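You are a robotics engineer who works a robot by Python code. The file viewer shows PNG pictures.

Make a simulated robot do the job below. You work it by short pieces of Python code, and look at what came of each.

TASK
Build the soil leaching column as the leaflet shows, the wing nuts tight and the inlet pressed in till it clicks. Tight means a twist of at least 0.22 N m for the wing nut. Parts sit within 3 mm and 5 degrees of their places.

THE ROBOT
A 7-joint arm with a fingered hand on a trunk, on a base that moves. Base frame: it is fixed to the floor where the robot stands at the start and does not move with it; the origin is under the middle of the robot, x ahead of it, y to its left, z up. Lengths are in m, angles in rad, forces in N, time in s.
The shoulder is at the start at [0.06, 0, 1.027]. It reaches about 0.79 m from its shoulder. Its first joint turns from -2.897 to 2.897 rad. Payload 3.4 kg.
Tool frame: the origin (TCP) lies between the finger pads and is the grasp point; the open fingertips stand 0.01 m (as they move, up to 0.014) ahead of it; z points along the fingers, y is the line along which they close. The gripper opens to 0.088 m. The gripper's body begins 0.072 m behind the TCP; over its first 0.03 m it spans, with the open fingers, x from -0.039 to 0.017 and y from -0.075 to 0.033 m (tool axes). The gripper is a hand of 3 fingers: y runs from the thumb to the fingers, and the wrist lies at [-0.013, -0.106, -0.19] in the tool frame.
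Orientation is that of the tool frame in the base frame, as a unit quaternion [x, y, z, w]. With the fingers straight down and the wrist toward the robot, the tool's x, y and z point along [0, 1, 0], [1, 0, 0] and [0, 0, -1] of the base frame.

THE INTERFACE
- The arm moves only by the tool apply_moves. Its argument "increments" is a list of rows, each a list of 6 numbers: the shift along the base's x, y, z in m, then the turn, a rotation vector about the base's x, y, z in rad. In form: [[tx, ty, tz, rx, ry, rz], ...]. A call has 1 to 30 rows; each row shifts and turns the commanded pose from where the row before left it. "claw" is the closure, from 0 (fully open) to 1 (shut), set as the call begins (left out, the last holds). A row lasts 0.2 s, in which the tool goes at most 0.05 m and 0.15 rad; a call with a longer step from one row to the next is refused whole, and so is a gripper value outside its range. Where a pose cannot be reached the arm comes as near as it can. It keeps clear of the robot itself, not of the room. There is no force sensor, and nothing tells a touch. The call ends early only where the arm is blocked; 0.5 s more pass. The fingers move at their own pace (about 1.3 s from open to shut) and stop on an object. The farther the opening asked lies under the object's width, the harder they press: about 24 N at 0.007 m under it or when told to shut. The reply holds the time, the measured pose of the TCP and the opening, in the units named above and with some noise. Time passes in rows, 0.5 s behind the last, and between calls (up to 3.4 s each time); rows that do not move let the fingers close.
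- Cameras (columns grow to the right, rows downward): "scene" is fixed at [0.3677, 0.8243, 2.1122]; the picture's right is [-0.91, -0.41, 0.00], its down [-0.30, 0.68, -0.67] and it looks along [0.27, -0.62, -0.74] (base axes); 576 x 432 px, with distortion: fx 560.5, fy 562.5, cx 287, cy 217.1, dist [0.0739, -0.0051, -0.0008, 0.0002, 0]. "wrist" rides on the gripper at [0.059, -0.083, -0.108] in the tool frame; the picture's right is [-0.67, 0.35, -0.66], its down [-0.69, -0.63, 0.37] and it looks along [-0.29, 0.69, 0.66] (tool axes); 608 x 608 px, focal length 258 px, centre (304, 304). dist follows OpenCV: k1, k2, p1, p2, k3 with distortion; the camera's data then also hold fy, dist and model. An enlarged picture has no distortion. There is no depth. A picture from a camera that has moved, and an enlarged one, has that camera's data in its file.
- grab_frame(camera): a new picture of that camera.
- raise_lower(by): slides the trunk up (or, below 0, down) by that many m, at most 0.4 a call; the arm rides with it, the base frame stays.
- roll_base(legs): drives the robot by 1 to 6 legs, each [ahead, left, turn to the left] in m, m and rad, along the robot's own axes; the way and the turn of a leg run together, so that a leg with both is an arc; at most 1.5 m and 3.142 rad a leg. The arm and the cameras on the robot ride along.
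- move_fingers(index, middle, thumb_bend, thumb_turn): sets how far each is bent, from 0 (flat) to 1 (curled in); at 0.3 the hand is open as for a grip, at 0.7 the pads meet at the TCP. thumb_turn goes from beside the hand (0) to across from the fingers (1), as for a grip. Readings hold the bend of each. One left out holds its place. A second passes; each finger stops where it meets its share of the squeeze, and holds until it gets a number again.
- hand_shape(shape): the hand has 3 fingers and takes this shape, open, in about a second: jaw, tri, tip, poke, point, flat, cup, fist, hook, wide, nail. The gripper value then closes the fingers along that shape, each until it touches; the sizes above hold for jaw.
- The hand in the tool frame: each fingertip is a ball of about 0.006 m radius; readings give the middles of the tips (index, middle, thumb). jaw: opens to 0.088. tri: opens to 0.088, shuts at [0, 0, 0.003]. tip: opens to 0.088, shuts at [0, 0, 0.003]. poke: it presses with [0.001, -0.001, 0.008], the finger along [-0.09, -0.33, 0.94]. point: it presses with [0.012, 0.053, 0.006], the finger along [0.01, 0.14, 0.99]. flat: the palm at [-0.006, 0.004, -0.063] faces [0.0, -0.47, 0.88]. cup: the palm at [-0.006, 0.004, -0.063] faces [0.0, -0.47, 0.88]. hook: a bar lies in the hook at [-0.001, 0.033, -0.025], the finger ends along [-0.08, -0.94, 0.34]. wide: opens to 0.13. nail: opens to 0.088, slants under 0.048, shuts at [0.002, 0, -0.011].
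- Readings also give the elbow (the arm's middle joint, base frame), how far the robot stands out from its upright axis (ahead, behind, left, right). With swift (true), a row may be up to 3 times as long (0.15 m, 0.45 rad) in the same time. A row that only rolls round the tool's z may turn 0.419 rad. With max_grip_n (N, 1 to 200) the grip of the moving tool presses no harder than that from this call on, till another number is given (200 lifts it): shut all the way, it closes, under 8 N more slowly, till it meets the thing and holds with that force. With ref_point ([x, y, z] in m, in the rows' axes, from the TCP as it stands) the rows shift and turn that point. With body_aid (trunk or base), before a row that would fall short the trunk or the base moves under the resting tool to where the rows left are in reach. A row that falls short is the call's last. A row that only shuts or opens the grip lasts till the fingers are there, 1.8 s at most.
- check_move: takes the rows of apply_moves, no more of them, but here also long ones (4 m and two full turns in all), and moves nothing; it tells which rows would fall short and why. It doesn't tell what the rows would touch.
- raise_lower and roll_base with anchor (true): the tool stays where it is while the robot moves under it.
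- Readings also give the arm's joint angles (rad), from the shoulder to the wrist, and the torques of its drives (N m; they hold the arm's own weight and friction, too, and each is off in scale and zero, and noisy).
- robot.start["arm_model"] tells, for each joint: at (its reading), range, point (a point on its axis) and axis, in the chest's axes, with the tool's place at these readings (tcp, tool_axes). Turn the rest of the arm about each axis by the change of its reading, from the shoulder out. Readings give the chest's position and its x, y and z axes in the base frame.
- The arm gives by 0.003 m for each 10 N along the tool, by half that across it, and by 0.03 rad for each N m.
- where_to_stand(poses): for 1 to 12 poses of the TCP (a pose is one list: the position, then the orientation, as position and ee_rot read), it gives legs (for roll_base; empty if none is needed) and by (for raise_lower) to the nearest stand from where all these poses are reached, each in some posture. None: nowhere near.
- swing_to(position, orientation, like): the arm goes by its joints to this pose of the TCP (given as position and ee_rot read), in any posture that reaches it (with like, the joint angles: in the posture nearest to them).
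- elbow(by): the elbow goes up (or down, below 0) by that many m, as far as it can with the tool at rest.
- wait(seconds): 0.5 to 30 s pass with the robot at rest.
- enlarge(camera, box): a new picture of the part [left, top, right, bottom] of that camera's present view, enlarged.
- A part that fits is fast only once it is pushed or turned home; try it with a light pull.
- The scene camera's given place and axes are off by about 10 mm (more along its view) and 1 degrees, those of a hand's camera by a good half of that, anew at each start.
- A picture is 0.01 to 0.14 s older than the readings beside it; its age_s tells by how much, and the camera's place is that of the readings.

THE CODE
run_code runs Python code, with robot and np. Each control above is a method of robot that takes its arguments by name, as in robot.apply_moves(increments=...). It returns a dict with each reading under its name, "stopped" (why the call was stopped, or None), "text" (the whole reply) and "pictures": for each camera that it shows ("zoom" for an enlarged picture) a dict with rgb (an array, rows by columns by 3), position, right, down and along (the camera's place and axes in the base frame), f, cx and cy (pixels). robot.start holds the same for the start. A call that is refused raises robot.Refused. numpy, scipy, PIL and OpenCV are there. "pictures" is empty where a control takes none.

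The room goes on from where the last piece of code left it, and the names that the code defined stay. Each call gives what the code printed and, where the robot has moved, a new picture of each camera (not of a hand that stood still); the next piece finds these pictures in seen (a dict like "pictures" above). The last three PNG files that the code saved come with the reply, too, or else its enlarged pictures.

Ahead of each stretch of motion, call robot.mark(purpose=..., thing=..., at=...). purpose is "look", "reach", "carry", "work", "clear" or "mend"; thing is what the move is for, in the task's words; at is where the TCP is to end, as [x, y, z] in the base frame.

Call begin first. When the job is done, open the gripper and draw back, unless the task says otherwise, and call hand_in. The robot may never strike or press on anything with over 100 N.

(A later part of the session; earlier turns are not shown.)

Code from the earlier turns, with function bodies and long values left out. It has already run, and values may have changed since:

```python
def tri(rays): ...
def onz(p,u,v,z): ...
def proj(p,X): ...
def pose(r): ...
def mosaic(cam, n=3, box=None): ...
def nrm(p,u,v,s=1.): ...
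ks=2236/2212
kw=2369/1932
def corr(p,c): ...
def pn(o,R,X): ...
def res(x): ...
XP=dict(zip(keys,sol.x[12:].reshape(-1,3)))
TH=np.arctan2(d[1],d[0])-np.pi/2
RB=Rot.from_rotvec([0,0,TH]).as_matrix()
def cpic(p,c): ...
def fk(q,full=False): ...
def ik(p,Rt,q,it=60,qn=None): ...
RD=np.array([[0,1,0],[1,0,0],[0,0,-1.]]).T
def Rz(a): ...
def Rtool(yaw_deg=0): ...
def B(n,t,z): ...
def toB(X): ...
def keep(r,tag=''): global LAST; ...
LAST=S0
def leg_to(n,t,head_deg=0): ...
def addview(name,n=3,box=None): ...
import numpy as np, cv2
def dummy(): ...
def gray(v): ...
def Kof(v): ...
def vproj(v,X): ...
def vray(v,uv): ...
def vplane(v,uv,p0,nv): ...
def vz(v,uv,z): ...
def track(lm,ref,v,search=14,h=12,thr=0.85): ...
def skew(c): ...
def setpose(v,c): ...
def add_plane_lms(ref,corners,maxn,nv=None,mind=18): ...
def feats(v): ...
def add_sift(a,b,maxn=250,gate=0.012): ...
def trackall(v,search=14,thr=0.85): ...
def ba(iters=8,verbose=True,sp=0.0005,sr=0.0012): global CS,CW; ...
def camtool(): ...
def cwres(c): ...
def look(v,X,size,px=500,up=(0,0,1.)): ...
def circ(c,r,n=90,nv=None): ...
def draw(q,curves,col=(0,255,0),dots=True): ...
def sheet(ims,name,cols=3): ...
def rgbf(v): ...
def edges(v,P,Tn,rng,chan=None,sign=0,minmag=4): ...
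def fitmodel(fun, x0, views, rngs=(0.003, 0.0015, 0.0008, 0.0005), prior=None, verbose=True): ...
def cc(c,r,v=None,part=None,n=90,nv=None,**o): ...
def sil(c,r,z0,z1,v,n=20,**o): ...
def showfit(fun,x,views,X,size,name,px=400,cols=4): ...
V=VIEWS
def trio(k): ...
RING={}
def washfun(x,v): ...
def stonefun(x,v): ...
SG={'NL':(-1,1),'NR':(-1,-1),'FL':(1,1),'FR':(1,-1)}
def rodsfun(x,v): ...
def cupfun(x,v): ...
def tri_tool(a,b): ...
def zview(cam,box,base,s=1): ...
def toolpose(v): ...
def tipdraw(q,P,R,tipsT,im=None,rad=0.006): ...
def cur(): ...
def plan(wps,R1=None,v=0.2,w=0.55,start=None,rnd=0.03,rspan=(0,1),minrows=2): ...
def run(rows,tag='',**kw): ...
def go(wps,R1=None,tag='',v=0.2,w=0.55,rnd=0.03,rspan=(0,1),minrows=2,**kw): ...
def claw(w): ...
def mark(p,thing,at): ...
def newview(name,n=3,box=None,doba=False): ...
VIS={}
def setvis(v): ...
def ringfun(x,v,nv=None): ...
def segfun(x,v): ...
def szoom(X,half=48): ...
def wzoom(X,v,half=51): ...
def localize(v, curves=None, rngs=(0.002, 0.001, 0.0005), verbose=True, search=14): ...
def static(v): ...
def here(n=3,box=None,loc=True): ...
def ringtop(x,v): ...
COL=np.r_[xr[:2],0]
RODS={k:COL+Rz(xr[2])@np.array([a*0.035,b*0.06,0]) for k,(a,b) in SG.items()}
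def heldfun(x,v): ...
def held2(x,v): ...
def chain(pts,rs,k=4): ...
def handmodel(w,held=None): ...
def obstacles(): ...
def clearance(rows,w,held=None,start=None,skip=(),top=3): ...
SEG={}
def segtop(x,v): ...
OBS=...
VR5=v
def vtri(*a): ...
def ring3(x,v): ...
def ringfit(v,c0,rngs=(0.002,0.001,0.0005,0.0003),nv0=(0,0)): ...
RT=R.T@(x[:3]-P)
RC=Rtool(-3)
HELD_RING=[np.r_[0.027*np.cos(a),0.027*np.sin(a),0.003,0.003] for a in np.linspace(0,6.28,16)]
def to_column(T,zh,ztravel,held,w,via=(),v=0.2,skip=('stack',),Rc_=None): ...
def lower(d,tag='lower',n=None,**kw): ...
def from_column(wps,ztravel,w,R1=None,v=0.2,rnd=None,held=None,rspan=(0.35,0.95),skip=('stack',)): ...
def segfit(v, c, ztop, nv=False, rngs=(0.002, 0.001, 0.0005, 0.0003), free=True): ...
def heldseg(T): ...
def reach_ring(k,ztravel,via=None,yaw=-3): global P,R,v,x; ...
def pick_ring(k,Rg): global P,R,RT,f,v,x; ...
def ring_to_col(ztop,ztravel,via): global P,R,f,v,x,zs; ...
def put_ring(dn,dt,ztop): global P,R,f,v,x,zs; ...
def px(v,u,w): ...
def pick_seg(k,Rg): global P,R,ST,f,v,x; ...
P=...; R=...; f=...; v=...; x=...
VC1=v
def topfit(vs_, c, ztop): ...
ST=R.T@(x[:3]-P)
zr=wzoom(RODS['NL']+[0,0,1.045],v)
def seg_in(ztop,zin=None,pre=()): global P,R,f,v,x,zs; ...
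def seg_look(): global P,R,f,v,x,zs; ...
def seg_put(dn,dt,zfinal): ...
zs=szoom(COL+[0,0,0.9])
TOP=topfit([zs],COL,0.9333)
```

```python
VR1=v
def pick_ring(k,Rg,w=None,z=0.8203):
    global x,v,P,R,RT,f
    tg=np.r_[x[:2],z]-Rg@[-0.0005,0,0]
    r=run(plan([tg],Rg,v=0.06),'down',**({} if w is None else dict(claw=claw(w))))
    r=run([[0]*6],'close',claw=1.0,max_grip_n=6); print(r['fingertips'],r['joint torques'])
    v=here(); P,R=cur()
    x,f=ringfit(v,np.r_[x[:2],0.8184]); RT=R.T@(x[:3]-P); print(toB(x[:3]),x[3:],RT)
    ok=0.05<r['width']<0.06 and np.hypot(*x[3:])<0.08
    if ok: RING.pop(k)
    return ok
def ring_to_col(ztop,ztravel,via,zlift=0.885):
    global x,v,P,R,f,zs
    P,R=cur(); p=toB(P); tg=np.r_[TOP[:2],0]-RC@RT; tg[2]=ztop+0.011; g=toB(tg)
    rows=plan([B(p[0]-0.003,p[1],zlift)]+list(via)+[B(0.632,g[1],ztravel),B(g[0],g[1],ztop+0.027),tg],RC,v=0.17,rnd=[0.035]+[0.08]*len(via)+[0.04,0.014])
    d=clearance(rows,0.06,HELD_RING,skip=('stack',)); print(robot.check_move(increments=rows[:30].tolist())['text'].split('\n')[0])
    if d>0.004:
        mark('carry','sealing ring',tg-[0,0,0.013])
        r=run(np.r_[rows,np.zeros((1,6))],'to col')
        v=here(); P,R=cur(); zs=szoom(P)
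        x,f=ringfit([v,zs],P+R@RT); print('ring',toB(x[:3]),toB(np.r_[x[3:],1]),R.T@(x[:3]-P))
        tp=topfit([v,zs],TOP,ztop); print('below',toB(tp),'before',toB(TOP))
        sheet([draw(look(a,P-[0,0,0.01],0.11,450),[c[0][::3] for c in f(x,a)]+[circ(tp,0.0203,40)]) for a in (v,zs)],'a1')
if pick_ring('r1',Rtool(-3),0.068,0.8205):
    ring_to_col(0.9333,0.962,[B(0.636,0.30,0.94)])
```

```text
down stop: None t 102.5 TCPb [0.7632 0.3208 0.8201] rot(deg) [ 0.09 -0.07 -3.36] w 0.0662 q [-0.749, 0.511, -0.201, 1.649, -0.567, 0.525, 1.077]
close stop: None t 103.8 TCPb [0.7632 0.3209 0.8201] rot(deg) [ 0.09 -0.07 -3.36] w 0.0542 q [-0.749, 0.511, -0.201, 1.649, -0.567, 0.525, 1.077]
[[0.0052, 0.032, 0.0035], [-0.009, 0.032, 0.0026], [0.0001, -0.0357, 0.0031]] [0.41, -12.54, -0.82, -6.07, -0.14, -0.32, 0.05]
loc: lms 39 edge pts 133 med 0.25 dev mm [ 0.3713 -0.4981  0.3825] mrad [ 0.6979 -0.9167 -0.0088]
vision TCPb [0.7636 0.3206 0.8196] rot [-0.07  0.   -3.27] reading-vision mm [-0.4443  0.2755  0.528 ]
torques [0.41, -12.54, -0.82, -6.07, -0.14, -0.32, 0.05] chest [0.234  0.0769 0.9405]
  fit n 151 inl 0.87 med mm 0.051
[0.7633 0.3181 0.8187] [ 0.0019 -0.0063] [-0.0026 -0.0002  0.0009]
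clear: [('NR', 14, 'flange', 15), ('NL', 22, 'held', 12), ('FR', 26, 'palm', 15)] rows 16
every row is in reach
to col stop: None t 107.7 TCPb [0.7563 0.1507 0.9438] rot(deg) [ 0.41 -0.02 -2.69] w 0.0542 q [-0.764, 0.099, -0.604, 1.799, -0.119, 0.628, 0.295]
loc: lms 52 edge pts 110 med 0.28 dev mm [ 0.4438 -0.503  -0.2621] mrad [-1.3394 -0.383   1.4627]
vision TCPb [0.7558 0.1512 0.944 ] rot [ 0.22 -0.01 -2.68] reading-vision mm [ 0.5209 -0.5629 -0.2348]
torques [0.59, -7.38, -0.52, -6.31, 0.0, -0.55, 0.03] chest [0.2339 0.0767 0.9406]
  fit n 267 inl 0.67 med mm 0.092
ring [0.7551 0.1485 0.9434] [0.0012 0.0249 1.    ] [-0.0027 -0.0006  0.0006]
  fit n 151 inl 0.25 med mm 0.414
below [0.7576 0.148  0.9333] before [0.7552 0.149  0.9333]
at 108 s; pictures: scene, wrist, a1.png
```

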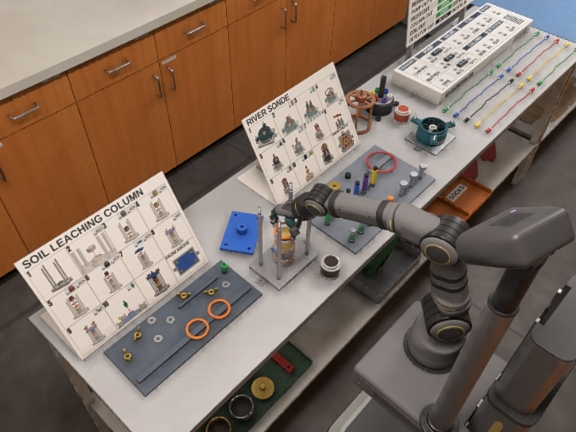

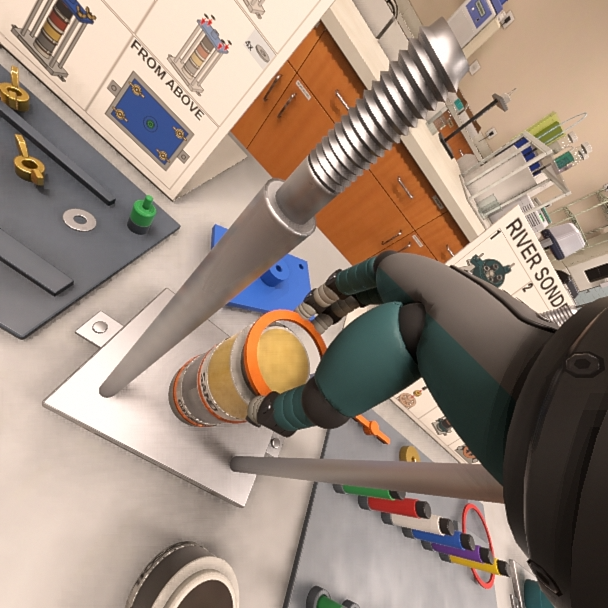

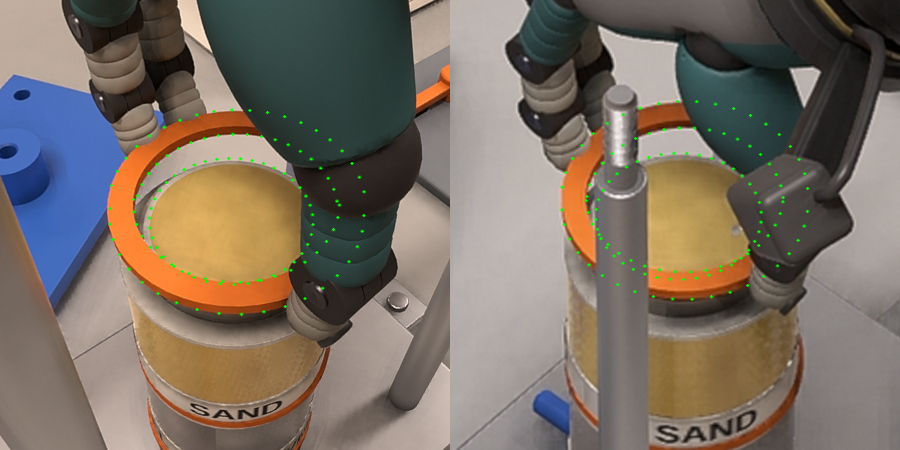

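```python
print(put_ring(0.0,0.0003,0.9335))
```

```text
lower stop: None t 108.9 TCPb [0.7555 0.1519 0.9312] rot(deg) [ 0.44 -0.18 -2.69] w 0.0542 q [-0.761, 0.11, -0.602, 1.831, -0.117, 0.588, 0.3]
[0.58, -7.21, -0.69, -5.94, -0.08, -0.44, 0.05]
loc: lms 38 edge pts 104 med 0.24 dev mm [-0.7284 -0.2097 -0.0956] mrad [ 1.7508 -0.1459 -0.0567]
vision TCPb [0.7554 0.1513 0.9315] rot [ 0.23 -0.01 -2.68] reading-vision mm [ 0.11    0.5589 -0.2916]
torques [0.58, -7.21, -0.69, -5.94, -0.08, -0.44, 0.05] chest [0.2339 0.0767 0.9407]
  fit n 233 inl 0.64 med mm 0.09
ring [0.7548 0.148  0.9331] [-0.0601 -0.0263  1.    ] [-0.0033 -0.0005 -0.0016]
False
at 109 s; pictures: scene, wrist, a1.png
```

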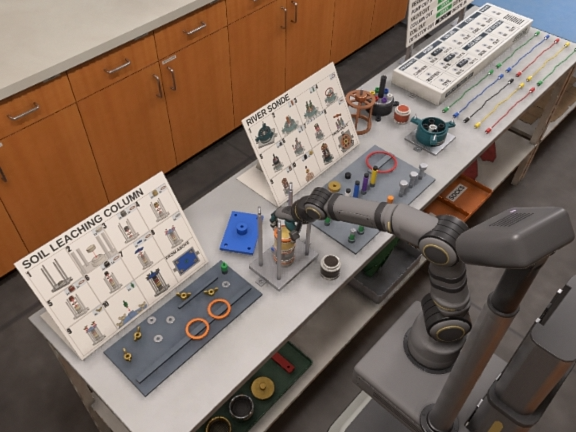

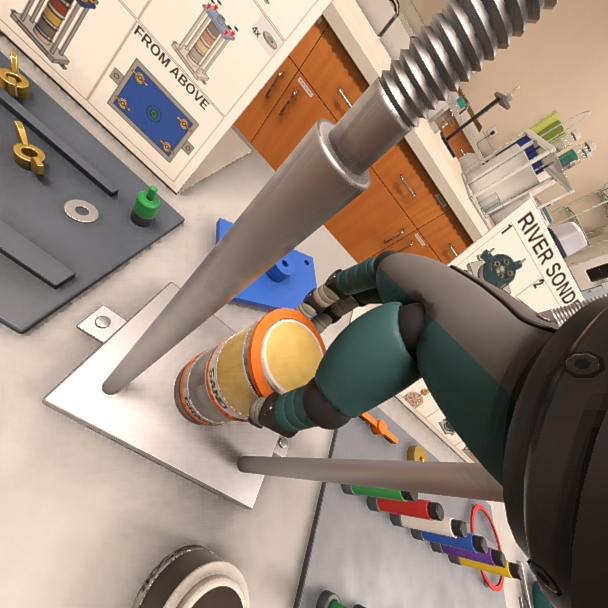

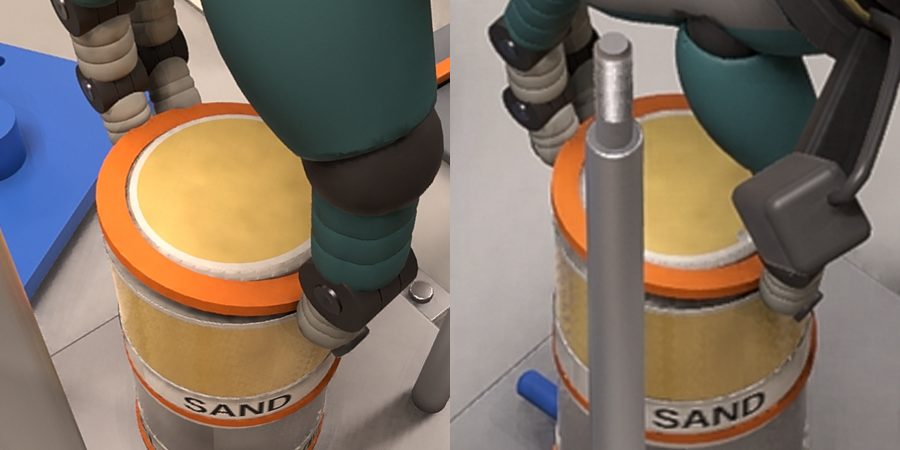

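```python
r=run([np.r_[B(0.0005,0.0006,0),0,0,0],np.r_[B(0.0003,0.0004,-0.0005),0,0,0]],'shift')
mark('clear','sealing ring',P)
r=run([[0]*6]*2,'open',claw=claw(0.076))
v=here(); P,R=cur(); zs=szoom(P)
x,f=ringfit([v,zs],np.r_[x[:2],0.9285],rngs=(0.003,0.002,0.001,0.0005,0.0003)); print('ring',toB(x[:3]),toB(np.r_[x[3:],1]))
TOP=topfit([v,zs],TOP,0.9333); print(toB(TOP))
sheet([look(a,P-[0,0,0.01],0.1,450)['rgb'] for a in (v,zs)],'a1')
```

```text
shift stop: None t 109.6 TCPb [0.7553 0.1519 0.9306] rot(deg) [ 0.32  0.05 -2.79] w 0.0542 q [-0.763, 0.113, -0.6, 1.829, -0.117, 0.588, 0.304]
open stop: None t 111.0 TCPb [0.7553 0.152  0.9306] rot(deg) [ 0.32  0.05 -2.79] w 0.0763 q [-0.763, 0.113, -0.6, 1.829, -0.117, 0.588, 0.304]
loc: lms 35 edge pts 103 med 0.22 dev mm [0.2625 0.5899 0.6237] mrad [ 1.7794 -0.1425 -1.5099]
vision TCPb [0.7558 0.1526 0.931 ] rot [ 0.21 -0.   -2.69] reading-vision mm [-0.5265 -0.5611 -0.4124]
torques [0.31, -7.9, -0.59, -6.55, -0.03, -0.48, 0.04] chest [0.2339 0.0767 0.9406]
  fit n 238 inl 0.68 med mm 0.074
ring [0.7551 0.1497 0.9285] [ 0.0015 -0.0055  1.    ]
  fit n 109 inl 0.61 med mm 0.102
[0.7553 0.1491 0.9333]
at 111 s; pictures: scene, wrist, a1.png
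```

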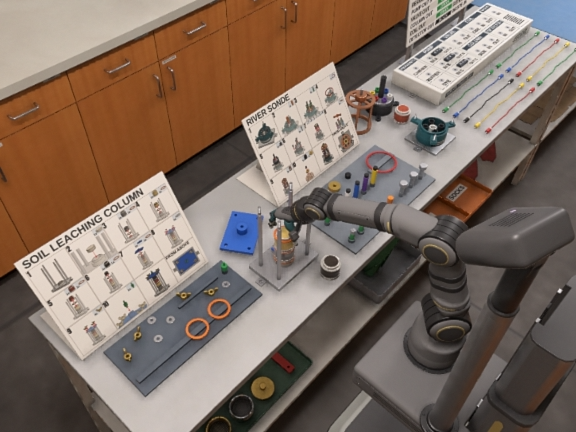

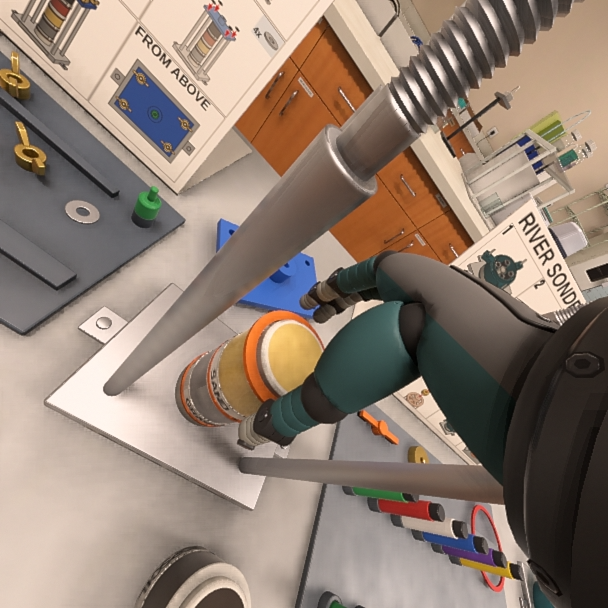

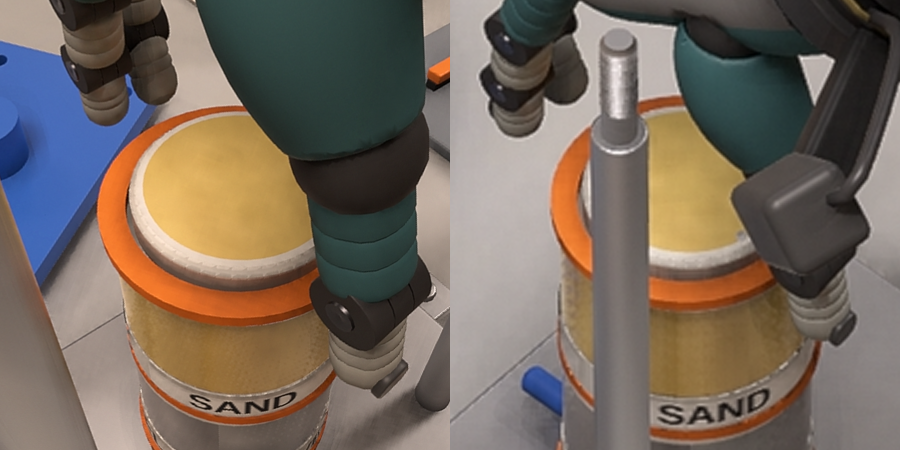

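```python
p=toB(P)
mark('clear','sealing ring',B(0.625,p[1],0.965))
rows=plan([B(p[0]-0.002,p[1],0.958),B(0.625,p[1],0.965)],RC,v=0.2,rnd=0.016); clearance(rows,0.076,skip=('stack',))
r=run(rows,'back')
mark('reach','clay segment',SEG['clay']+[0,0,0.036])
lg=leg_to(0.245,-0.46); print(lg)
r=keep(robot.roll_base(legs=[lg]),'roll D'); print(toB(np.r_[r['robot x, y, heading'][:2],0]),np.degrees(r['robot x, y, heading'][2]-TH),toB(r['elbow']))
v=here(); P,R=cur()
xk,fk_=segfit(v,SEG['clay'],0.8515,free=False,rngs=(0.003,0.002,0.001,0.0005)); print('clay',toB(xk[:3]))
g=toB(SEG['clay']); Rg=Rtool(-55); tg=np.r_[SEG['clay'][:2],0.876]-Rg@[-0.0008,0,0]
OBS['head']=(B(0.989,-0.630,0)[:2],0.053,0.865)
rows=plan([B(g[0]-0.012,g[1]+0.003,0.94),tg],Rg,v=0.2,rnd=0.06,rspan=(0,0.8)); d=clearance(rows,0.076,top=5); print(robot.check_move(increments=rows.tolist())['text'])
clearance(plan([tg-[0,0,0.04]],Rg,start=(tg,Rg)),0.076,start=(tg,Rg),top=5)
dummy()
```

```text
clear: [('NR', 14, 'flange', 0), ('FR', 26, 'palm', 0), ('NL', 28, 'cam', 0)] rows 6
back stop: None t 112.7 TCPb [0.6255 0.1507 0.9654] rot(deg) [ 0.07  0.09 -3.29] w 0.0763 q [-0.803, -0.457, -0.382, 2.218, -0.6, 0.833, 0.75]
[0.011125205950220787, -0.5351755877116061, 0.006018658272445687]
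roll D stop: None t 115.9 TCPb [ 0.6325 -0.3857  0.9664] rot(deg) [-0.03  0.16 -3.29] w 0.0763 q [-0.805, -0.456, -0.384, 2.215, -0.597, 0.834, 0.747]
[ 0.242  -0.4589  0.    ] -0.4021394968557194 [ 0.2509 -0.5341  1.1895]
loc: lms 85 edge pts 0 med 0.44 dev mm [-0.2879 -0.457  -0.4777] mrad [ 0.8167 -0.6948  0.4101]
vision TCPb [ 0.6313 -0.3861  0.9647] rot [-0.15  0.27 -3.16] reading-vision mm [1.2054 0.3999 1.6882]
torques [0.35, -2.28, 0.4, -6.57, -0.2, -0.4, 0.07] chest [ 0.2409 -0.4623  0.9405]
  fit n 34 inl 0.38 med mm 0.181
clay [ 0.888  -0.6345  0.8515]
clear: [('clay', 18, 'thumb', 12), ('head', 20, 'index', 12), ('stud1', 21, 'thumb', 11), ('cage', 37, 'cam', 12), ('sonde', 46, 'thumb', 12)] rows 13
every row is in reach
fingertips at the last pose, as now bent (base frame): [[0.669, -0.913, 0.873], [0.655, -0.917, 0.873], [0.638, -0.829, 0.873]]
clear: [('clay', 2, 'thumb', 3), ('head', 15, 'index', 3), ('stud1', 21, 'thumb', 3), ('cage', 25, 'cam', 2), ('sonde', 45, 'thumb', 3)] rows 4
at 116 s; pictures: scene, wrist, dummy.png
```

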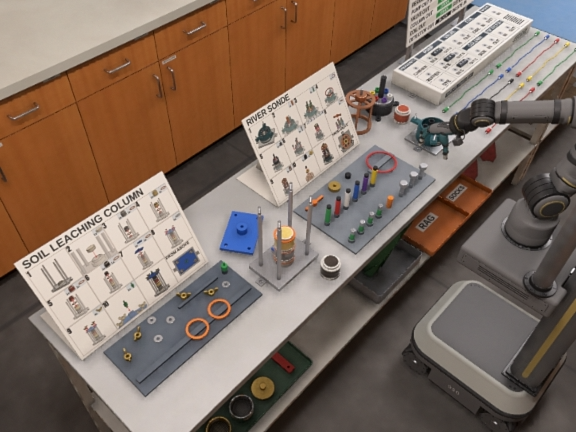

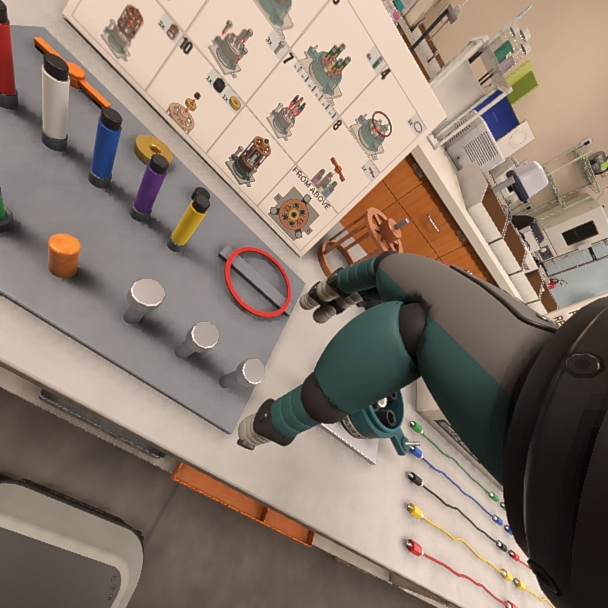

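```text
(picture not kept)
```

```python
r=run(np.r_[rows,np.zeros((1,6))],'to clay',claw=claw(0.08))
v=here(loc=False); P,R=cur()
x,f=segfit(v,SEG['clay'],0.8515,free=False,rngs=(0.003,0.002,0.001,0.0005)); print(toB(x[:3]),g,toB(r['elbow']))
q=look(v,SEG['clay']+[0,0,0.03],0.16,450); sheet([draw(q,[c[0][::2] for c in f(x,v)])],'a1')
```

```text
to clay stop: None t 119.5 TCPb [ 0.8879 -0.6292  0.8766] rot(deg) [  0.26  -0.04 -54.87] w 0.0795 q [-0.129, 0.876, -0.59, 0.963, 0.009, 0.904, 0.784]
vision TCPb [ 0.8891 -0.6293  0.877 ] rot [  0.2    0.1  -54.85] reading-vision mm [-1.1365  0.0908 -0.4332]
torques [-0.22, -15.89, -2.05, -5.66, -0.2, -0.44, 0.05] chest [ 0.2408 -0.4616  0.9406]
  fit n 243 inl 0.47 med mm 0.162
[ 0.8868 -0.6299  0.8515] [ 0.8872 -0.6291  0.7997] [ 0.5178 -0.4565  1.0827]
at 120 s; pictures: scene, wrist, a1.png
```

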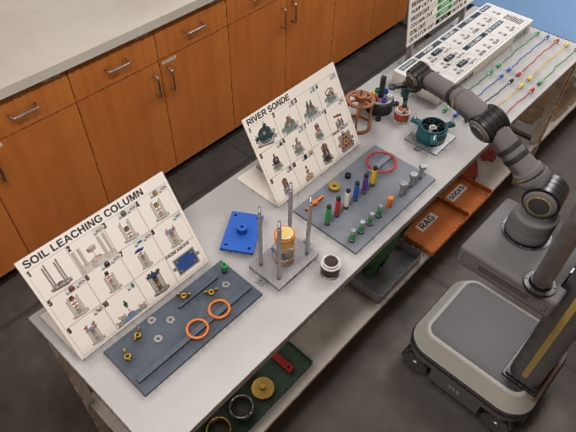

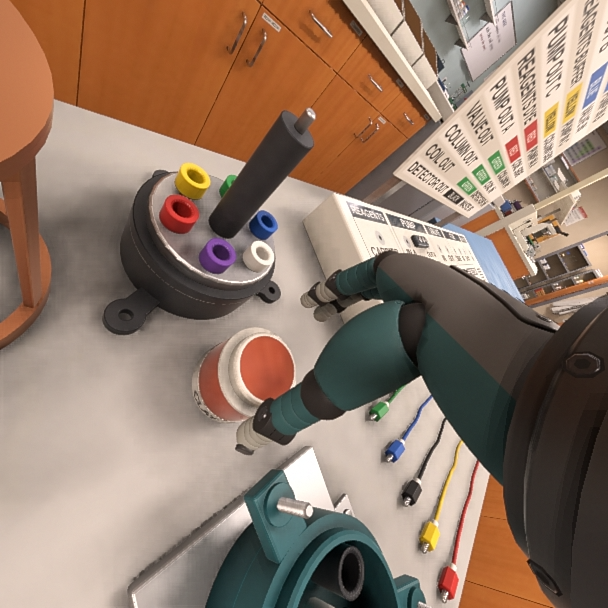

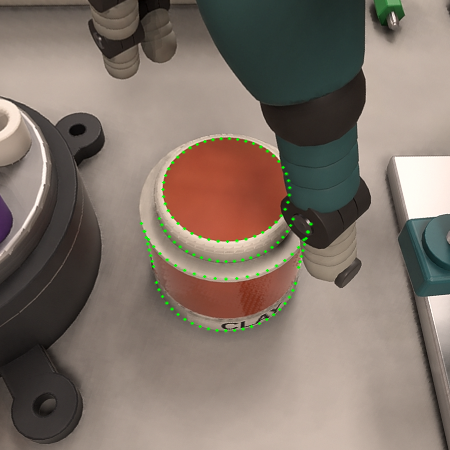

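```python
pick_seg('clay',Rg)
S_,W0=V['S'],V['w0']
print('tray corner',[toB(a) if i==0 else a for i,a in enumerate(vtri((S_,np.array((1200,1398))*ks),(W0,np.array((568,1281))*kw)))])
print('red bar hole',toB(vtri((S_,np.array((1109,1413))*ks),(W0,np.array((573,1203))*kw))[0]))
print('orange tray',toB(vtri((S_,np.array((1662,986))*ks),(W0,np.array((874,1810))*kw))[0]))
for z in (0.2,0.25,0.3): print('shelf edge',toB(vz(S_,np.array((1190,1440))*ks,z)[0]),toB(vz(W0,np.array((450,1130))*kw,z)[0]))
# top plate
hs=[]
for a,b in (((866,943),(945,924)),((956,956),(931,982)),((904,827),(1024,1046))):
    pass
def platefun(x,v):
    c=np.r_[x[:2],x[2]]; Rp=Rz(x[3]); out=[]
    for a,b in SG.values(): out.append(cc(c+Rp@[a*0.035,b*0.06,0],x[4],v,n=24))
    out.append(cc(c+[0,0,x[5]],x[6],v,n=50)); out.append(cc(c+[0,0,x[5]],x[7],v,n=24)); out.append(cc(c,x[6],v,1,n=50))
    for a,b,e in (((-1,-1),(-1,1),1),((-1,1),(1,1),1),((1,1),(1,-1),1),((1,-1),(-1,-1),1)):
        A=c+Rp@[a[0]*x[8],a[1]*x[9],0];Bq=c+Rp@[b[0]*x[8],b[1]*x[9],0]; s=np.linspace(0.06,0.94,24)[:,None]
        out.append((A*(1-s)+Bq*s,np.tile((Bq-A)/np.linalg.norm(Bq-A),(24,1)),{}))
    return out
pv=[V['S'],V['w0'],V['w1'],V['w3'],V['w8'],VC1]
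xp=fitmodel(platefun,np.r_[B(0.9175,0.1595,0.8175),TH+np.radians(33),0.0045,0.022,0.015,0.004,0.05,0.075],pv,rngs=(0.002,0.001,0.0006,0.0004))
print(toB(xp[:3]),np.degrees(xp[3]-TH),xp[4:])
sheet(showfit(platefun,xp,[V['S'],V['w8'],VC1],xp[:3],0.2,None,450),'a1')
```

```text
down stop: None t 121.0 TCPb [ 0.8865 -0.6304  0.8352] rot(deg) [  0.26  -0.04 -55.33] w 0.0795 q [-0.15, 0.909, -0.595, 1.051, 0.005, 0.801, 0.826]
close stop: None t 122.9 TCPb [ 0.8866 -0.6301  0.8351] rot(deg) [  0.26  -0.04 -55.33] w 0.0517 q [-0.15, 0.909, -0.593, 1.051, 0.005, 0.801, 0.826]
[[0.0052, 0.0297, 0.0037], [-0.009, 0.0285, 0.0033], [-0.0001, -0.0341, 0.003]] [0.71, -15.73, -2.11, -5.95, -0.2, -0.45, 0.02]
vision TCPb [ 0.8858 -0.629   0.8359] rot [  0.13   0.1  -55.3 ] reading-vision mm [ 0.8861 -1.1126 -0.8308]
torques [0.71, -15.73, -2.11, -5.95, -0.2, -0.45, 0.02] chest [ 0.2409 -0.4616  0.9406]
  fit n 185 inl 0.59 med mm 0.091
[ 0.8855 -0.6289  0.8515] [0.0036 0.0175] [-0.0001 -0.0002 -0.0156]
tray corner [array([0.6441, 0.1134, 0.2821]), np.float64(0.45)]
red bar hole [0.6921 0.1843 0.2905]
orange tray [ 0.6387 -0.7151  0.1215]
shelf edge [0.647  0.1176 0.2   ] [0.6571 0.3363 0.2   ]
shelf edge [0.6325 0.1379 0.25  ] [0.6423 0.3317 0.25  ]
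shelf edge [0.6181 0.1582 0.3   ] [0.6275 0.3271 0.3   ]
  fit n 1425 inl 0.68 med mm 0.093
[0.9172 0.1593 0.8171] 31.985162336549568 [0.0045 0.0222 0.0158 0.005  0.0501 0.0749]
at 123 s; pictures: scene, wrist, a1.png
```

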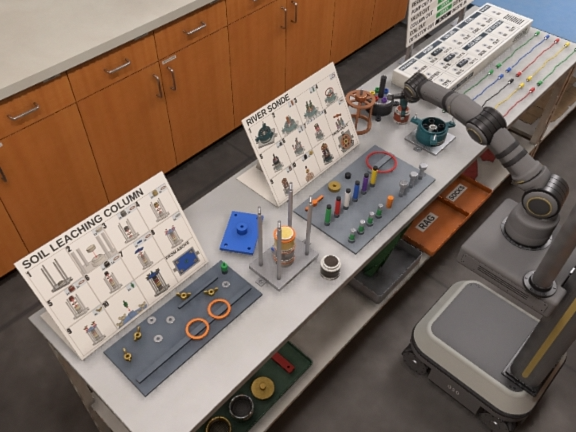

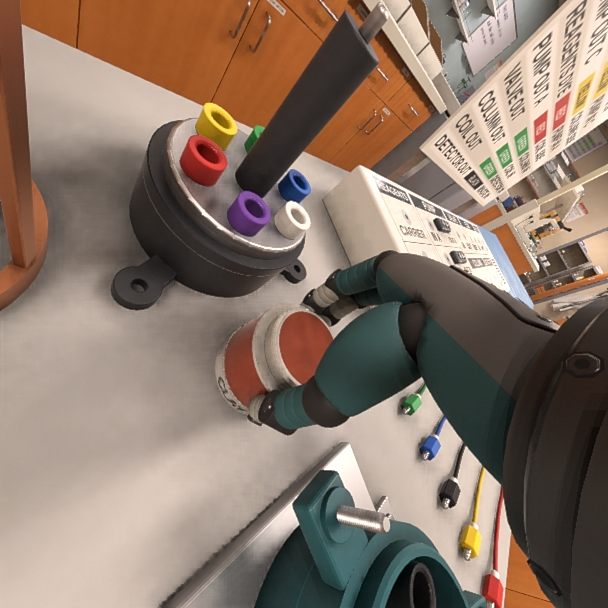

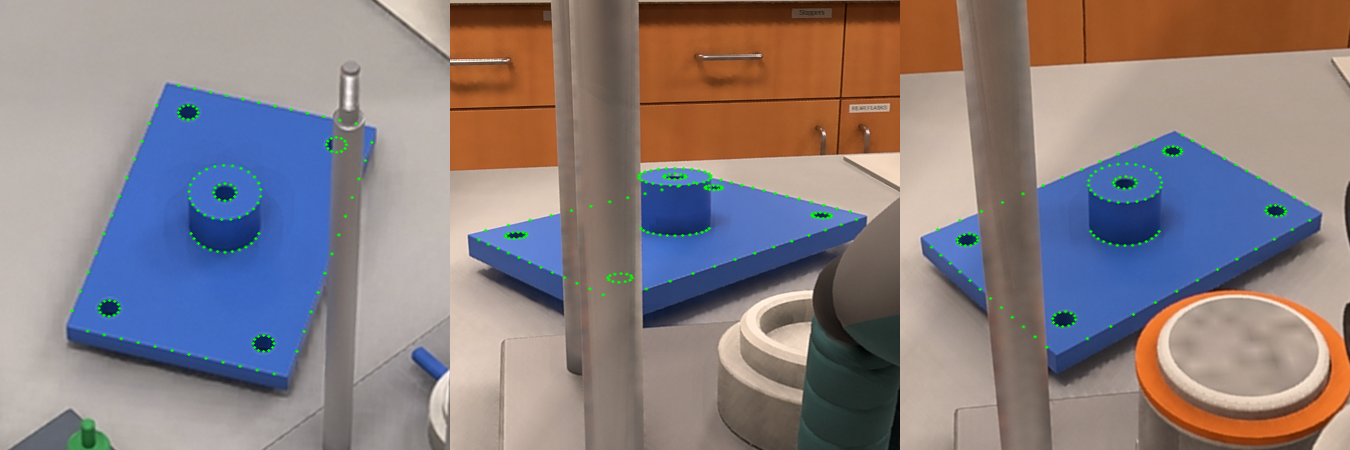

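```python
def armpts(q,chest):
    c,R,pts,axs=fk(q,True); return pts[3]+chest,pts[5]+chest
def armclear(q,chestb):
    el,wr=armpts(q,chestb); S=np.linspace(0,1,15)[:,None]; Xb=el*(1-S)+wr*S; best=(1,'')
    for k,c in RODS.items():
        cb=toB(c); dr=np.linalg.norm(Xb[:,:2]-cb[:2],axis=1)-0.006; dz=Xb[:,2]-1.058
        d=(np.where((dr>0)&(dz>0),np.hypot(dr,dz),np.maximum(dr,dz))-0.042).min()
        if d<best[0]: best=(d,k)
    return round(best[0]*1000),best[1],el.round(3)
def Rb(yaw): return Rz(np.radians(yaw))@RD
def simpath(stand,zc,poses,q=None):
    chest=np.array([stand[0],stand[1],zc]); q=np.array([0,0,-0.3,1.8,0,0.7,0]) if q is None else q; prev=None
    for name,p,yaw in poses:
        p=np.array(p)
        if prev is None: q,e=ik(p-chest,Rb(yaw),q,qn=q*[0,1,1,1,0,1,0])
        else:
            for s in np.linspace(0,1,12)[1:]: q,e=ik(prev[0]*(1-s)+p*s-chest,Rb(prev[1]*(1-s)+yaw*s),q,it=8)
        prev=(p,yaw); print(' ',name,q.round(2),'err',round(e*1000,1),armclear(q,chest))
    return q
for stand in ((0.295,0.40),(0.295,0.33)):
    print(stand)
    q=simpath(stand,0.97,[('clay',(0.755,0.15,0.965),-3),('topsoil',(0.635,0.085,0.836),-3),('ring5',(0.755,0.15,1.04),-3),('via',(0.8,0.33,1.0),-60),('boss',(0.9172,0.1593,0.831),-75)])
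    q=simpath(stand,1.117,[('lift',(0.9172,0.1593,0.98),-75),('lift2',(0.89,0.165,1.10),-80),('place',(0.755,0.15,1.10),-107),('down',(0.755,0.15,1.05),-107)],q)
dummy()
```

```text
(0.295, 0.4)
  clay [ 0.45  0.2  -0.3   1.69  0.63  0.82 -1.02] err 0.0 (85, 'NR', array([0.427, 0.354, 1.219]))
  topsoil [ 0.77  0.32 -0.34  2.    1.05  0.77 -1.79] err 0.0 (144, 'NR', array([0.429, 0.312, 1.207]))
  ring5 [ 0.45  0.17 -0.31  1.49  0.53  1.02 -0.86] err 0.0 (149, 'NR', array([0.42 , 0.356, 1.221]))
  via [-0.05  0.14 -0.01  1.65 -0.64  1.11  1.31] err 0.0 (198, 'NL', array([0.426, 0.402, 1.223]))
  boss [ 0.21  0.98 -0.11  0.91 -0.57  0.98  1.31] err 0.0 (24, 'FL', array([0.585, 0.346, 1.087]))
  lift [ 0.13  0.99 -0.28  0.91 -0.39  0.96  1.24] err 0.0 (99, 'FL', array([0.588, 0.359, 1.232]))
  lift2 [ 0.12  0.8  -0.3   0.85 -0.38  1.22  1.18] err 0.0 (198, 'FL', array([0.563, 0.365, 1.275]))
  place [-0.02  0.44 -0.46  1.44 -0.47  1.26  1.61] err 0.0 (194, 'FL', array([0.495, 0.386, 1.34 ]))
  down [-0.02  0.49 -0.46  1.54 -0.48  1.14  1.68] err 0.0 (145, 'FL', array([0.506, 0.387, 1.332]))
(0.295, 0.33)
  clay [ 0.24  0.04 -0.33  1.88  0.5   0.7  -0.82] err 0.0 (85, 'NR', array([0.394, 0.308, 1.229]))
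  topsoil [ 0.49  0.13 -0.49  2.25  1.09  0.64 -1.78] err 0.0 (144, 'NR', array([0.405, 0.285, 1.224]))
  ring5 [ 0.26  0.   -0.3   1.68  0.38  0.91 -0.67] err 0.0 (149, 'NR', array([0.385, 0.311, 1.231]))
  via [-0.05  0.18  0.2   1.6  -0.7   1.24  1.48] err 0.0 (192, 'NL', array([0.434, 0.34 , 1.221]))
  boss [ 0.16  0.9   0.04  1.05 -0.74  1.04  1.51] err 0.0 (11, 'FL', array([0.579, 0.295, 1.104]))
  lift [ 0.05  0.91 -0.17  1.05 -0.55  1.    1.44] err 0.0 (98, 'FL', array([0.581, 0.313, 1.251]))
  lift2 [ 0.03  0.71 -0.17  0.99 -0.52  1.27  1.36] err 0.0 (199, 'FL', array([0.551, 0.317, 1.293]))
  place [-0.06  0.35 -0.29  1.54 -0.56  1.36  1.8 ] err 0.0 (194, 'FL', array([0.476, 0.326, 1.351]))
  down [-0.06  0.4  -0.29  1.63 -0.57  1.24  1.88] err 0.0 (145, 'FL', array([0.488, 0.327, 1.344]))
at 123 s; pictures: dummy.png
```

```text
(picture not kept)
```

```python
p=toB(P); rb=toB(np.r_[LAST['robot x, y, heading'][:2],0])
mark('carry','clay segment',COL+[0,0,0.965])
end=B(0.628-(0.295-rb[0]),0.15-(0.40-rb[1]),0.99); print(toB(end))
rows=plan([B(p[0]-0.004,p[1],0.93),B(0.80,-0.65,0.975),end],RC,v=0.22,rnd=[0.045,0.08],rspan=(0.2,1)); d=clearance(rows,0.058,heldseg(ST),top=4); print(robot.check_move(increments=rows.tolist())['text'])
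if d>0.004:
    r=run(rows,'lift')
    lg=leg_to(0.295,0.40); print(lg)
    r=keep(robot.roll_base(legs=[lg]),'roll E'); print(toB(np.r_[r['robot x, y, heading'][:2],0]),np.degrees(r['robot x, y, heading'][2]-TH),toB(r['elbow']))
    v=here(); P,R=cur()
    c0=P+R@ST; x,f=segfit([v],c0,c0[2],nv=True,free=False); print(toB(x[:3]),toB(np.r_[x[3:],1]),R.T@(x[:3]-P),'rigid',toB(c0))
    zs=szoom(COL+[0,0,0.93]); print('top',toB(topfit([v,zs],TOP,0.9333)))
dummy()
```

```text
[ 0.5749 -0.7087  0.99  ]
clear: [('head', 18, 'index', 0), ('stud1', 20, 'held', 3), ('cage', 27, 'cam', 0), ('sonde', 42, 'held', 3)] rows 13
every row is in reach
fingertips at the last pose, as now bent (base frame): [[0.359, -0.858, 0.986], [0.353, -0.871, 0.986], [0.297, -0.84, 0.986]]
lift stop: None t 126.1 TCPb [ 0.5773 -0.7086  0.9897] rot(deg) [-0.04 -0.25 -2.79] w 0.0504 q [0.044, -0.243, -0.806, 1.913, 0.354, 0.969, -0.972]
[0.05008679794272347, 0.8588986465185057, 0.007018658272445688]
roll E stop: None t 130.7 TCPb [0.6338 0.1392 0.9901] rot(deg) [-0.04 -0.25 -2.95] w 0.0504 q [0.044, -0.243, -0.806, 1.913, 0.356, 0.967, -0.974]
[0.2975 0.3865 0.    ] -0.344843717342637 [0.316  0.3623 1.2004]
loc: lms 67 edge pts 203 med 0.26 dev mm [-0.8122  1.2425  0.4206] mrad [1.2618 0.3328 0.2423]
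vision TCPb [0.6342 0.1392 0.9899] rot [-0.21 -0.3  -2.89] reading-vision mm [-0.3454 -0.0937  0.2201]
torques [0.17, -3.61, 0.42, -7.27, 0.43, -0.34, 0.04] chest [0.2986 0.386  0.94  ]
  fit n 184 inl 0.51 med mm 0.14
[0.6335 0.1395 1.0054] [-0.0213  0.0164  1.    ] [ 0.0002 -0.0006 -0.0156] rigid [0.6338 0.1392 1.0054]
  fit n 165 inl 0.79 med mm 0.051
top [0.7551 0.1488 0.9333]
at 131 s; pictures: scene, wrist, dummy.png
```

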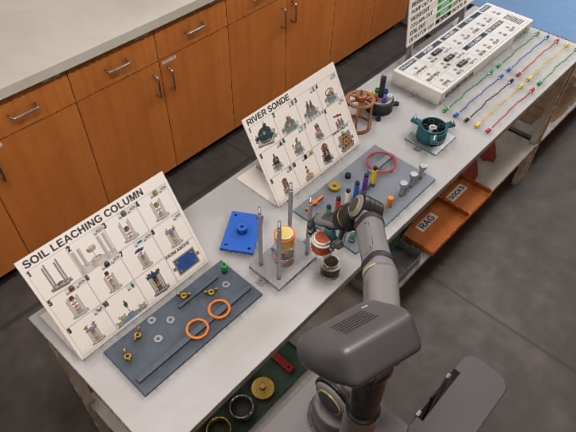

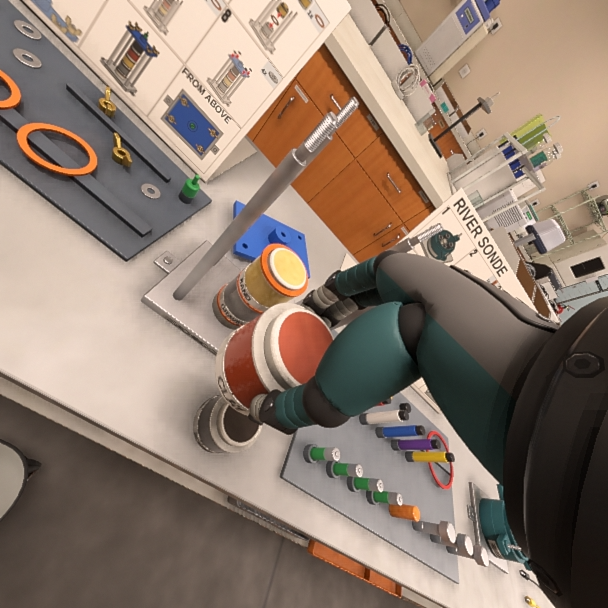

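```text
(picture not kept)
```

```python
TOP=np.r_[B(0.7552,0.1489,0)[:2],0.9333]; ST=R.T@(x[:3]-P)
seg_in(0.9333,pre=[B(0.67,0.149,0.991)])
```

```text
clear: [('NR', 19, 'palm', 4), ('FR', 23, 'palm', 8), ('NL', 26, 'held', 5)] rows 9
every row is in reach
in stop: None t 132.9 TCPb [0.7558 0.1473 0.9747] rot(deg) [ 0.03 -0.16 -2.95] w 0.0503 q [0.005, 0.182, -0.768, 1.641, 0.661, 0.939, -0.974]
loc: lms 64 edge pts 137 med 0.4 dev mm [-0.49   -0.7546  0.7639] mrad [ 0.4603  0.6862 -0.8174]
vision TCPb [0.7558 0.1479 0.9742] rot [-0.14 -0.09 -2.89] reading-vision mm [ 0.0203 -0.5741  0.4597]
torques [0.06, -9.4, -0.79, -6.96, 0.39, -0.42, 0.01] chest [0.2989 0.3859 0.94  ]
  fit n 374 inl 0.59 med mm 0.113
seg top [0.7549 0.1484 0.9903] tilt [0.0011 0.0161 1.    ] bottom [0.7549 0.1476 0.9383] rigid [0.7552 0.1482 0.9898] target [0.7552 0.1489 0.9333]
at 133 s; pictures: scene, wrist, a1.png
```

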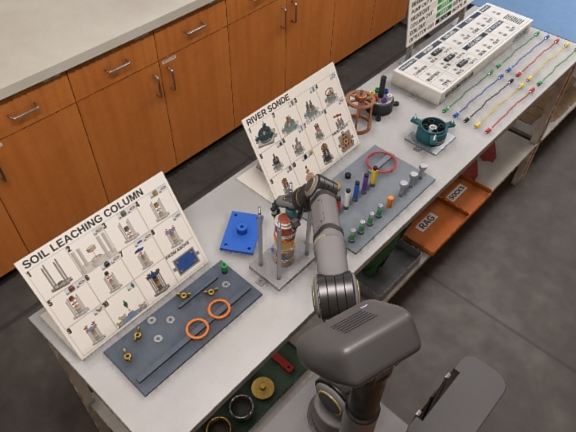

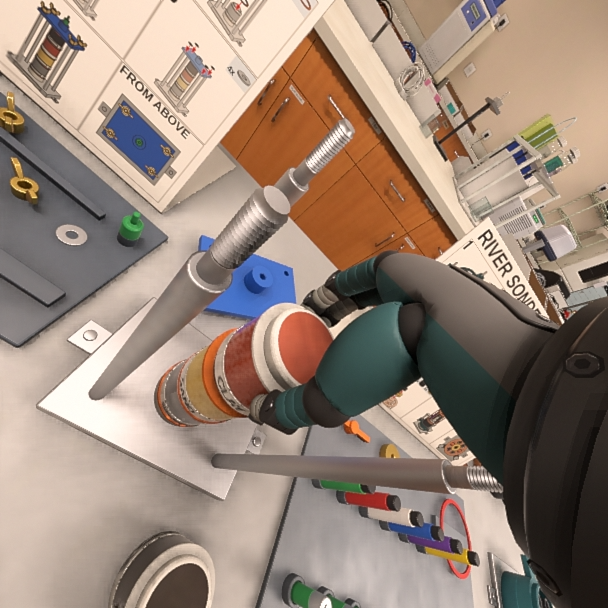

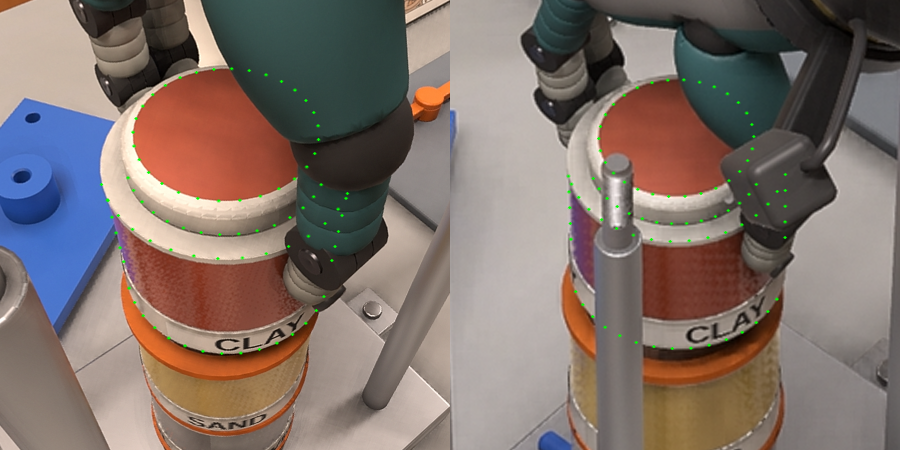

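```python
print(seg_put(0.0003,0.0014,0.9806))
```

```text
lower stop: None t 134.7 TCPb [0.7564 0.1496 0.9641] rot(deg) [ 0.05 -0.32 -2.95] w 0.0503 q [0.005, 0.18, -0.761, 1.67, 0.672, 0.909, -0.99]
[-0.63, -8.74, -0.6, -6.46, 0.31, -0.32, 0.11]
loc: lms 60 edge pts 123 med 0.35 dev mm [-0.2392 -0.7963 -0.2307] mrad [ 0.4694  1.8868 -0.7011]
vision TCPb [0.7562 0.1499 0.9647] rot [-0.13 -0.11 -2.88] reading-vision mm [ 0.21   -0.2651 -0.5734]
torques [-0.63, -8.74, -0.6, -6.46, 0.31, -0.32, 0.11] chest [0.2989 0.3859 0.94  ]
  fit n 366 inl 0.58 med mm 0.088
seg top [0.7553 0.1504 0.9808] tilt [-0.0016  0.005   1.    ] bottom [0.7554 0.1501 0.9288] rigid [0.7555 0.1501 0.9802] target [0.7552 0.1489 0.9333]
open stop: None t 136.1 TCPb [0.7557 0.1497 0.9637] rot(deg) [ 0.03 -0.16 -2.95] w 0.0741 q [0.003, 0.18, -0.759, 1.676, 0.672, 0.906, -0.991]
True
at 136 s; pictures: scene, wrist, a1.png
```

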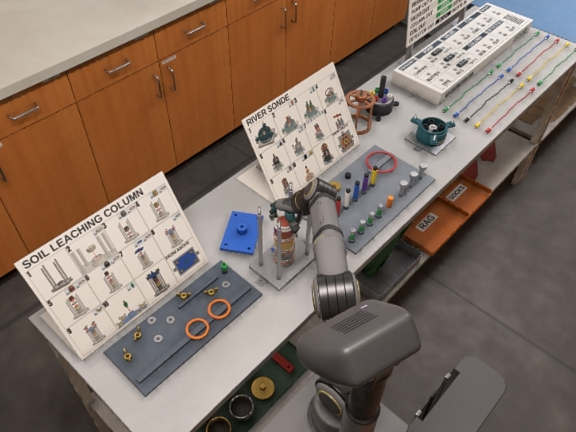

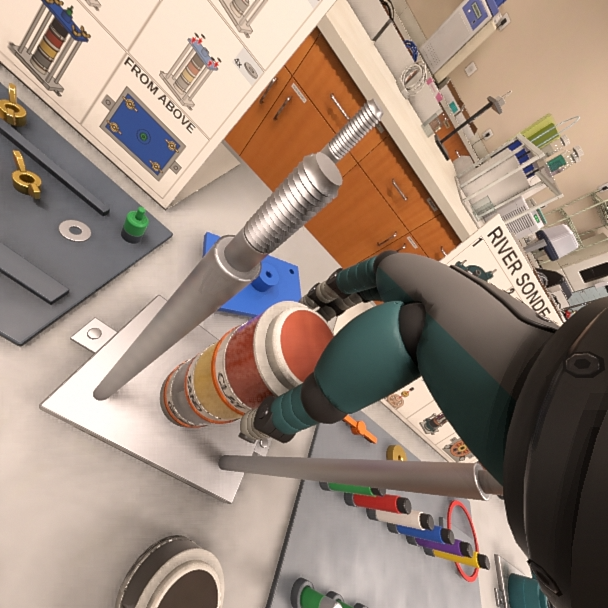

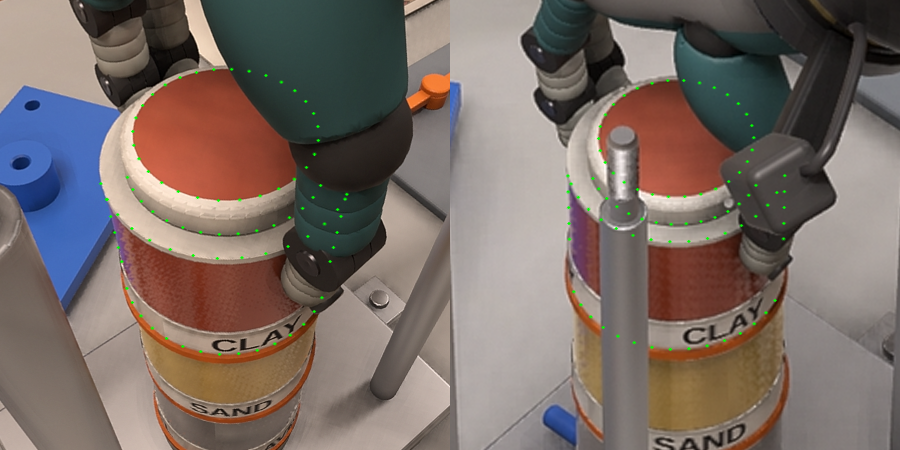

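```python
def nutcurves(c,a,v,nv=None):
    # c: middle of the hub's top face; a: wing direction
    u=np.array([np.cos(a),np.sin(a),0]); w=np.array([-np.sin(a),np.cos(a),0]); z=np.array([0,0,1.])
    out=[cc(c,0.0082,v,n=40),cc(c,0.0043,v,n=24),cc(c-0.0104*z,0.0085,v,1,n=30)]
    def seg(A,Bq,n=6):
        s=np.linspace(0.1,0.9,n)[:,None]; return (A*(1-s)+Bq*s,np.tile((Bq-A)/np.linalg.norm(Bq-A),(n,1)),{})
    for s in(1,-1):
        for e in(1,-1):
            out.append(seg(c+s*0.0125*u+e*0.0018*w+0.009*z,c+s*0.0195*u+e*0.0018*w+0.009*z))
        out.append(seg(c+s*0.0195*u+0.0018*w+0.009*z,c+s*0.0195*u-0.0018*w+0.009*z,4))
    return out
def nutsolid(c,a):
    u=np.array([np.cos(a),np.sin(a),0]); return np.array([c+s*r*u+[0,0,h] for s in(1,-1) for r in np.linspace(0.010,0.019,6) for h in np.linspace(-0.007+(r-0.01)*0.8,0.008,5)])
def goldat(v,X):
    uv=vproj(v,X)[0]; I=cv2.remap(v['rgb'],uv[None,:,0].astype(np.float32),uv[None,:,1].astype(np.float32),cv2.INTER_LINEAR)[0].astype(float)
    return ((I[:,1]-I[:,2])/(I[:,1]+10)>0.35)&(I[:,1]>0.6*I[:,0])
NUT={}
nv_=[V['S'],V['w0'],V['w1'],V['w2'],VC1]
for k in['n1','n2','n3','n4']:
    c=XP[k]+RB@[-0.0007,0.0008,0]; c[2]=0.8182
    A=np.radians(np.arange(0,180,2)); sc=[sum(goldat(w_,nutsolid(c,a)).mean() for w_ in nv_) for a in A]; a=A[int(np.argmax(sc))]
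    xk=fitmodel(lambda x,v:nutcurves(x[:3],x[3],v),np.r_[c,a],nv_+([VR1] if k in('n1','n2') else [VR5]),rngs=(0.001,0.0006,0.0004))
    NUT[k]=xk; print(k,toB(xk[:3]),'wing dir',round((np.degrees(xk[3]-TH)+90)%180-90,1))
    u=np.array([np.cos(xk[3]),np.sin(xk[3])])
    OBS[k]=(xk[:2],0.0085,0.8185)
    for i,s in enumerate((-0.018,-0.013,0.013,0.018)): OBS[k+'w%d'%i]=(xk[:2]+s*u,0.003,0.8275)
sheet([showfit(lambda x,v:nutcurves(x[:3],x[3],v),NUT[k],[V['w2']],NUT[k][:3],0.06,None,300)[0] for k in NUT],'a1',4)
for yaw in(-3,15,25,35,-40):
    Rg=Rtool(yaw); tg=np.r_[RING['r2'][:2],0.8203]; print(yaw,end=' '); clearance(np.array([[0,0,-0.02,0,0,0]]),0.069,start=(tg+[0,0,0.02],Rg))
```

```text
fit n 659 inl 0.55 med mm 0.136
n1 [0.8239 0.3699 0.8179] wing dir 63.0
  fit n 643 inl 0.46 med mm 0.169
n2 [0.8696 0.4283 0.8181] wing dir 43.6
  fit n 533 inl 0.41 med mm 0.181
n3 [0.8637 0.5866 0.8179] wing dir -53.2
  fit n 549 inl 0.53 med mm 0.133
n4 [0.834  0.6396 0.8177] wing dir -13.4
-3 clear: [('n1', 1, 'middle', 0), ('n1w2', 4, 'middle', 0), ('n1w3', 8, 'middle', 0)] rows 1
15 clear: [('n1w3', 7, 'middle', 0), ('n1w2', 7, 'middle', 0), ('n1', 10, 'middle', 0)] rows 1
25 clear: [('n1w3', 12, 'middle', 0), ('n1w2', 14, 'middle', 0), ('n1', 18, 'middle', 0)] rows 1
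35 clear: [('n1w3', 19, 'middle', 0), ('n1w2', 22, 'middle', 0), ('n1', 25, 'middle', 0)] rows 1
-40 clear: [('n1', 5, 'index', 0), ('n1w0', 7, 'middle', 0), ('n1w1', 7, 'index', 0)] rows 1
at 136 s; pictures: a1.png
```

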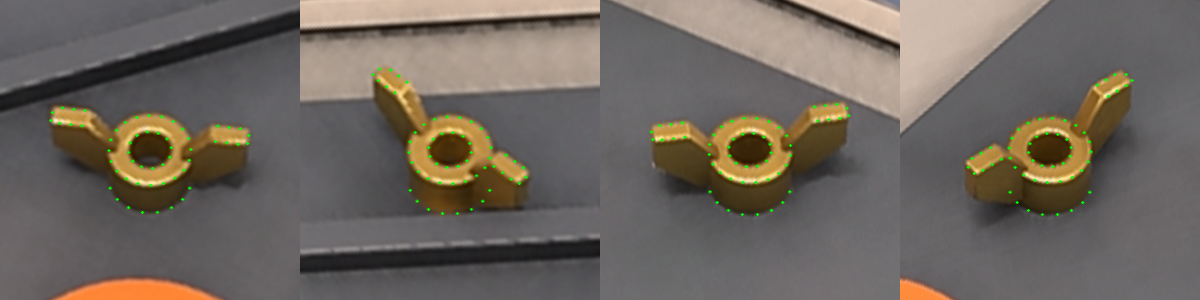

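```python
reach_ring('r2',1.009,via=[B(0.64,0.29,0.98),B(0.7684,0.3924,0.895)],yaw=20)
zs=szoom(COL+[0,0,0.95]); TOP=topfit([zs],COL,0.9804); print('top',toB(TOP),toB(LAST['elbow']))
sheet([look(zs,COL+[0,0,0.93],0.2,400)['rgb']],'a1')
```

```text
clear: [('n1w3', 16, 'middle', 14), ('n1w2', 17, 'middle', 14), ('NR', 19, 'flange', 0)] rows 15
every row is in reach
to r2 stop: None t 139.6 TCPb [0.7697 0.3934 0.8402] rot(deg) [ 0.14  0.19 19.93] w 0.0741 q [-0.222, 0.084, -0.347, 2.166, 0.813, 0.431, -1.141]
loc: lms 110 edge pts 120 med 0.28 dev mm [0.3764 0.005  0.7112] mrad [ 0.3722 -0.8636 -1.5751]
vision TCPb [0.7694 0.3944 0.8402] rot [ 0.11  0.14 19.88] reading-vision mm [ 0.3219 -1.0567 -0.012 ]
torques [0.91, -7.52, -0.42, -5.49, 0.2, -0.28, 0.02] chest [0.2988 0.3863 0.94  ]
  fit n 70 inl 0.99 med mm 0.017
[0.7683 0.3919 0.    ] [0.7684 0.3919 0.8183]
  fit n 90 inl 0.89 med mm 0.074
top [0.7558 0.1506 0.9804] [0.4117 0.3822 1.1972]
at 140 s; pictures: scene, wrist, a1.png
```

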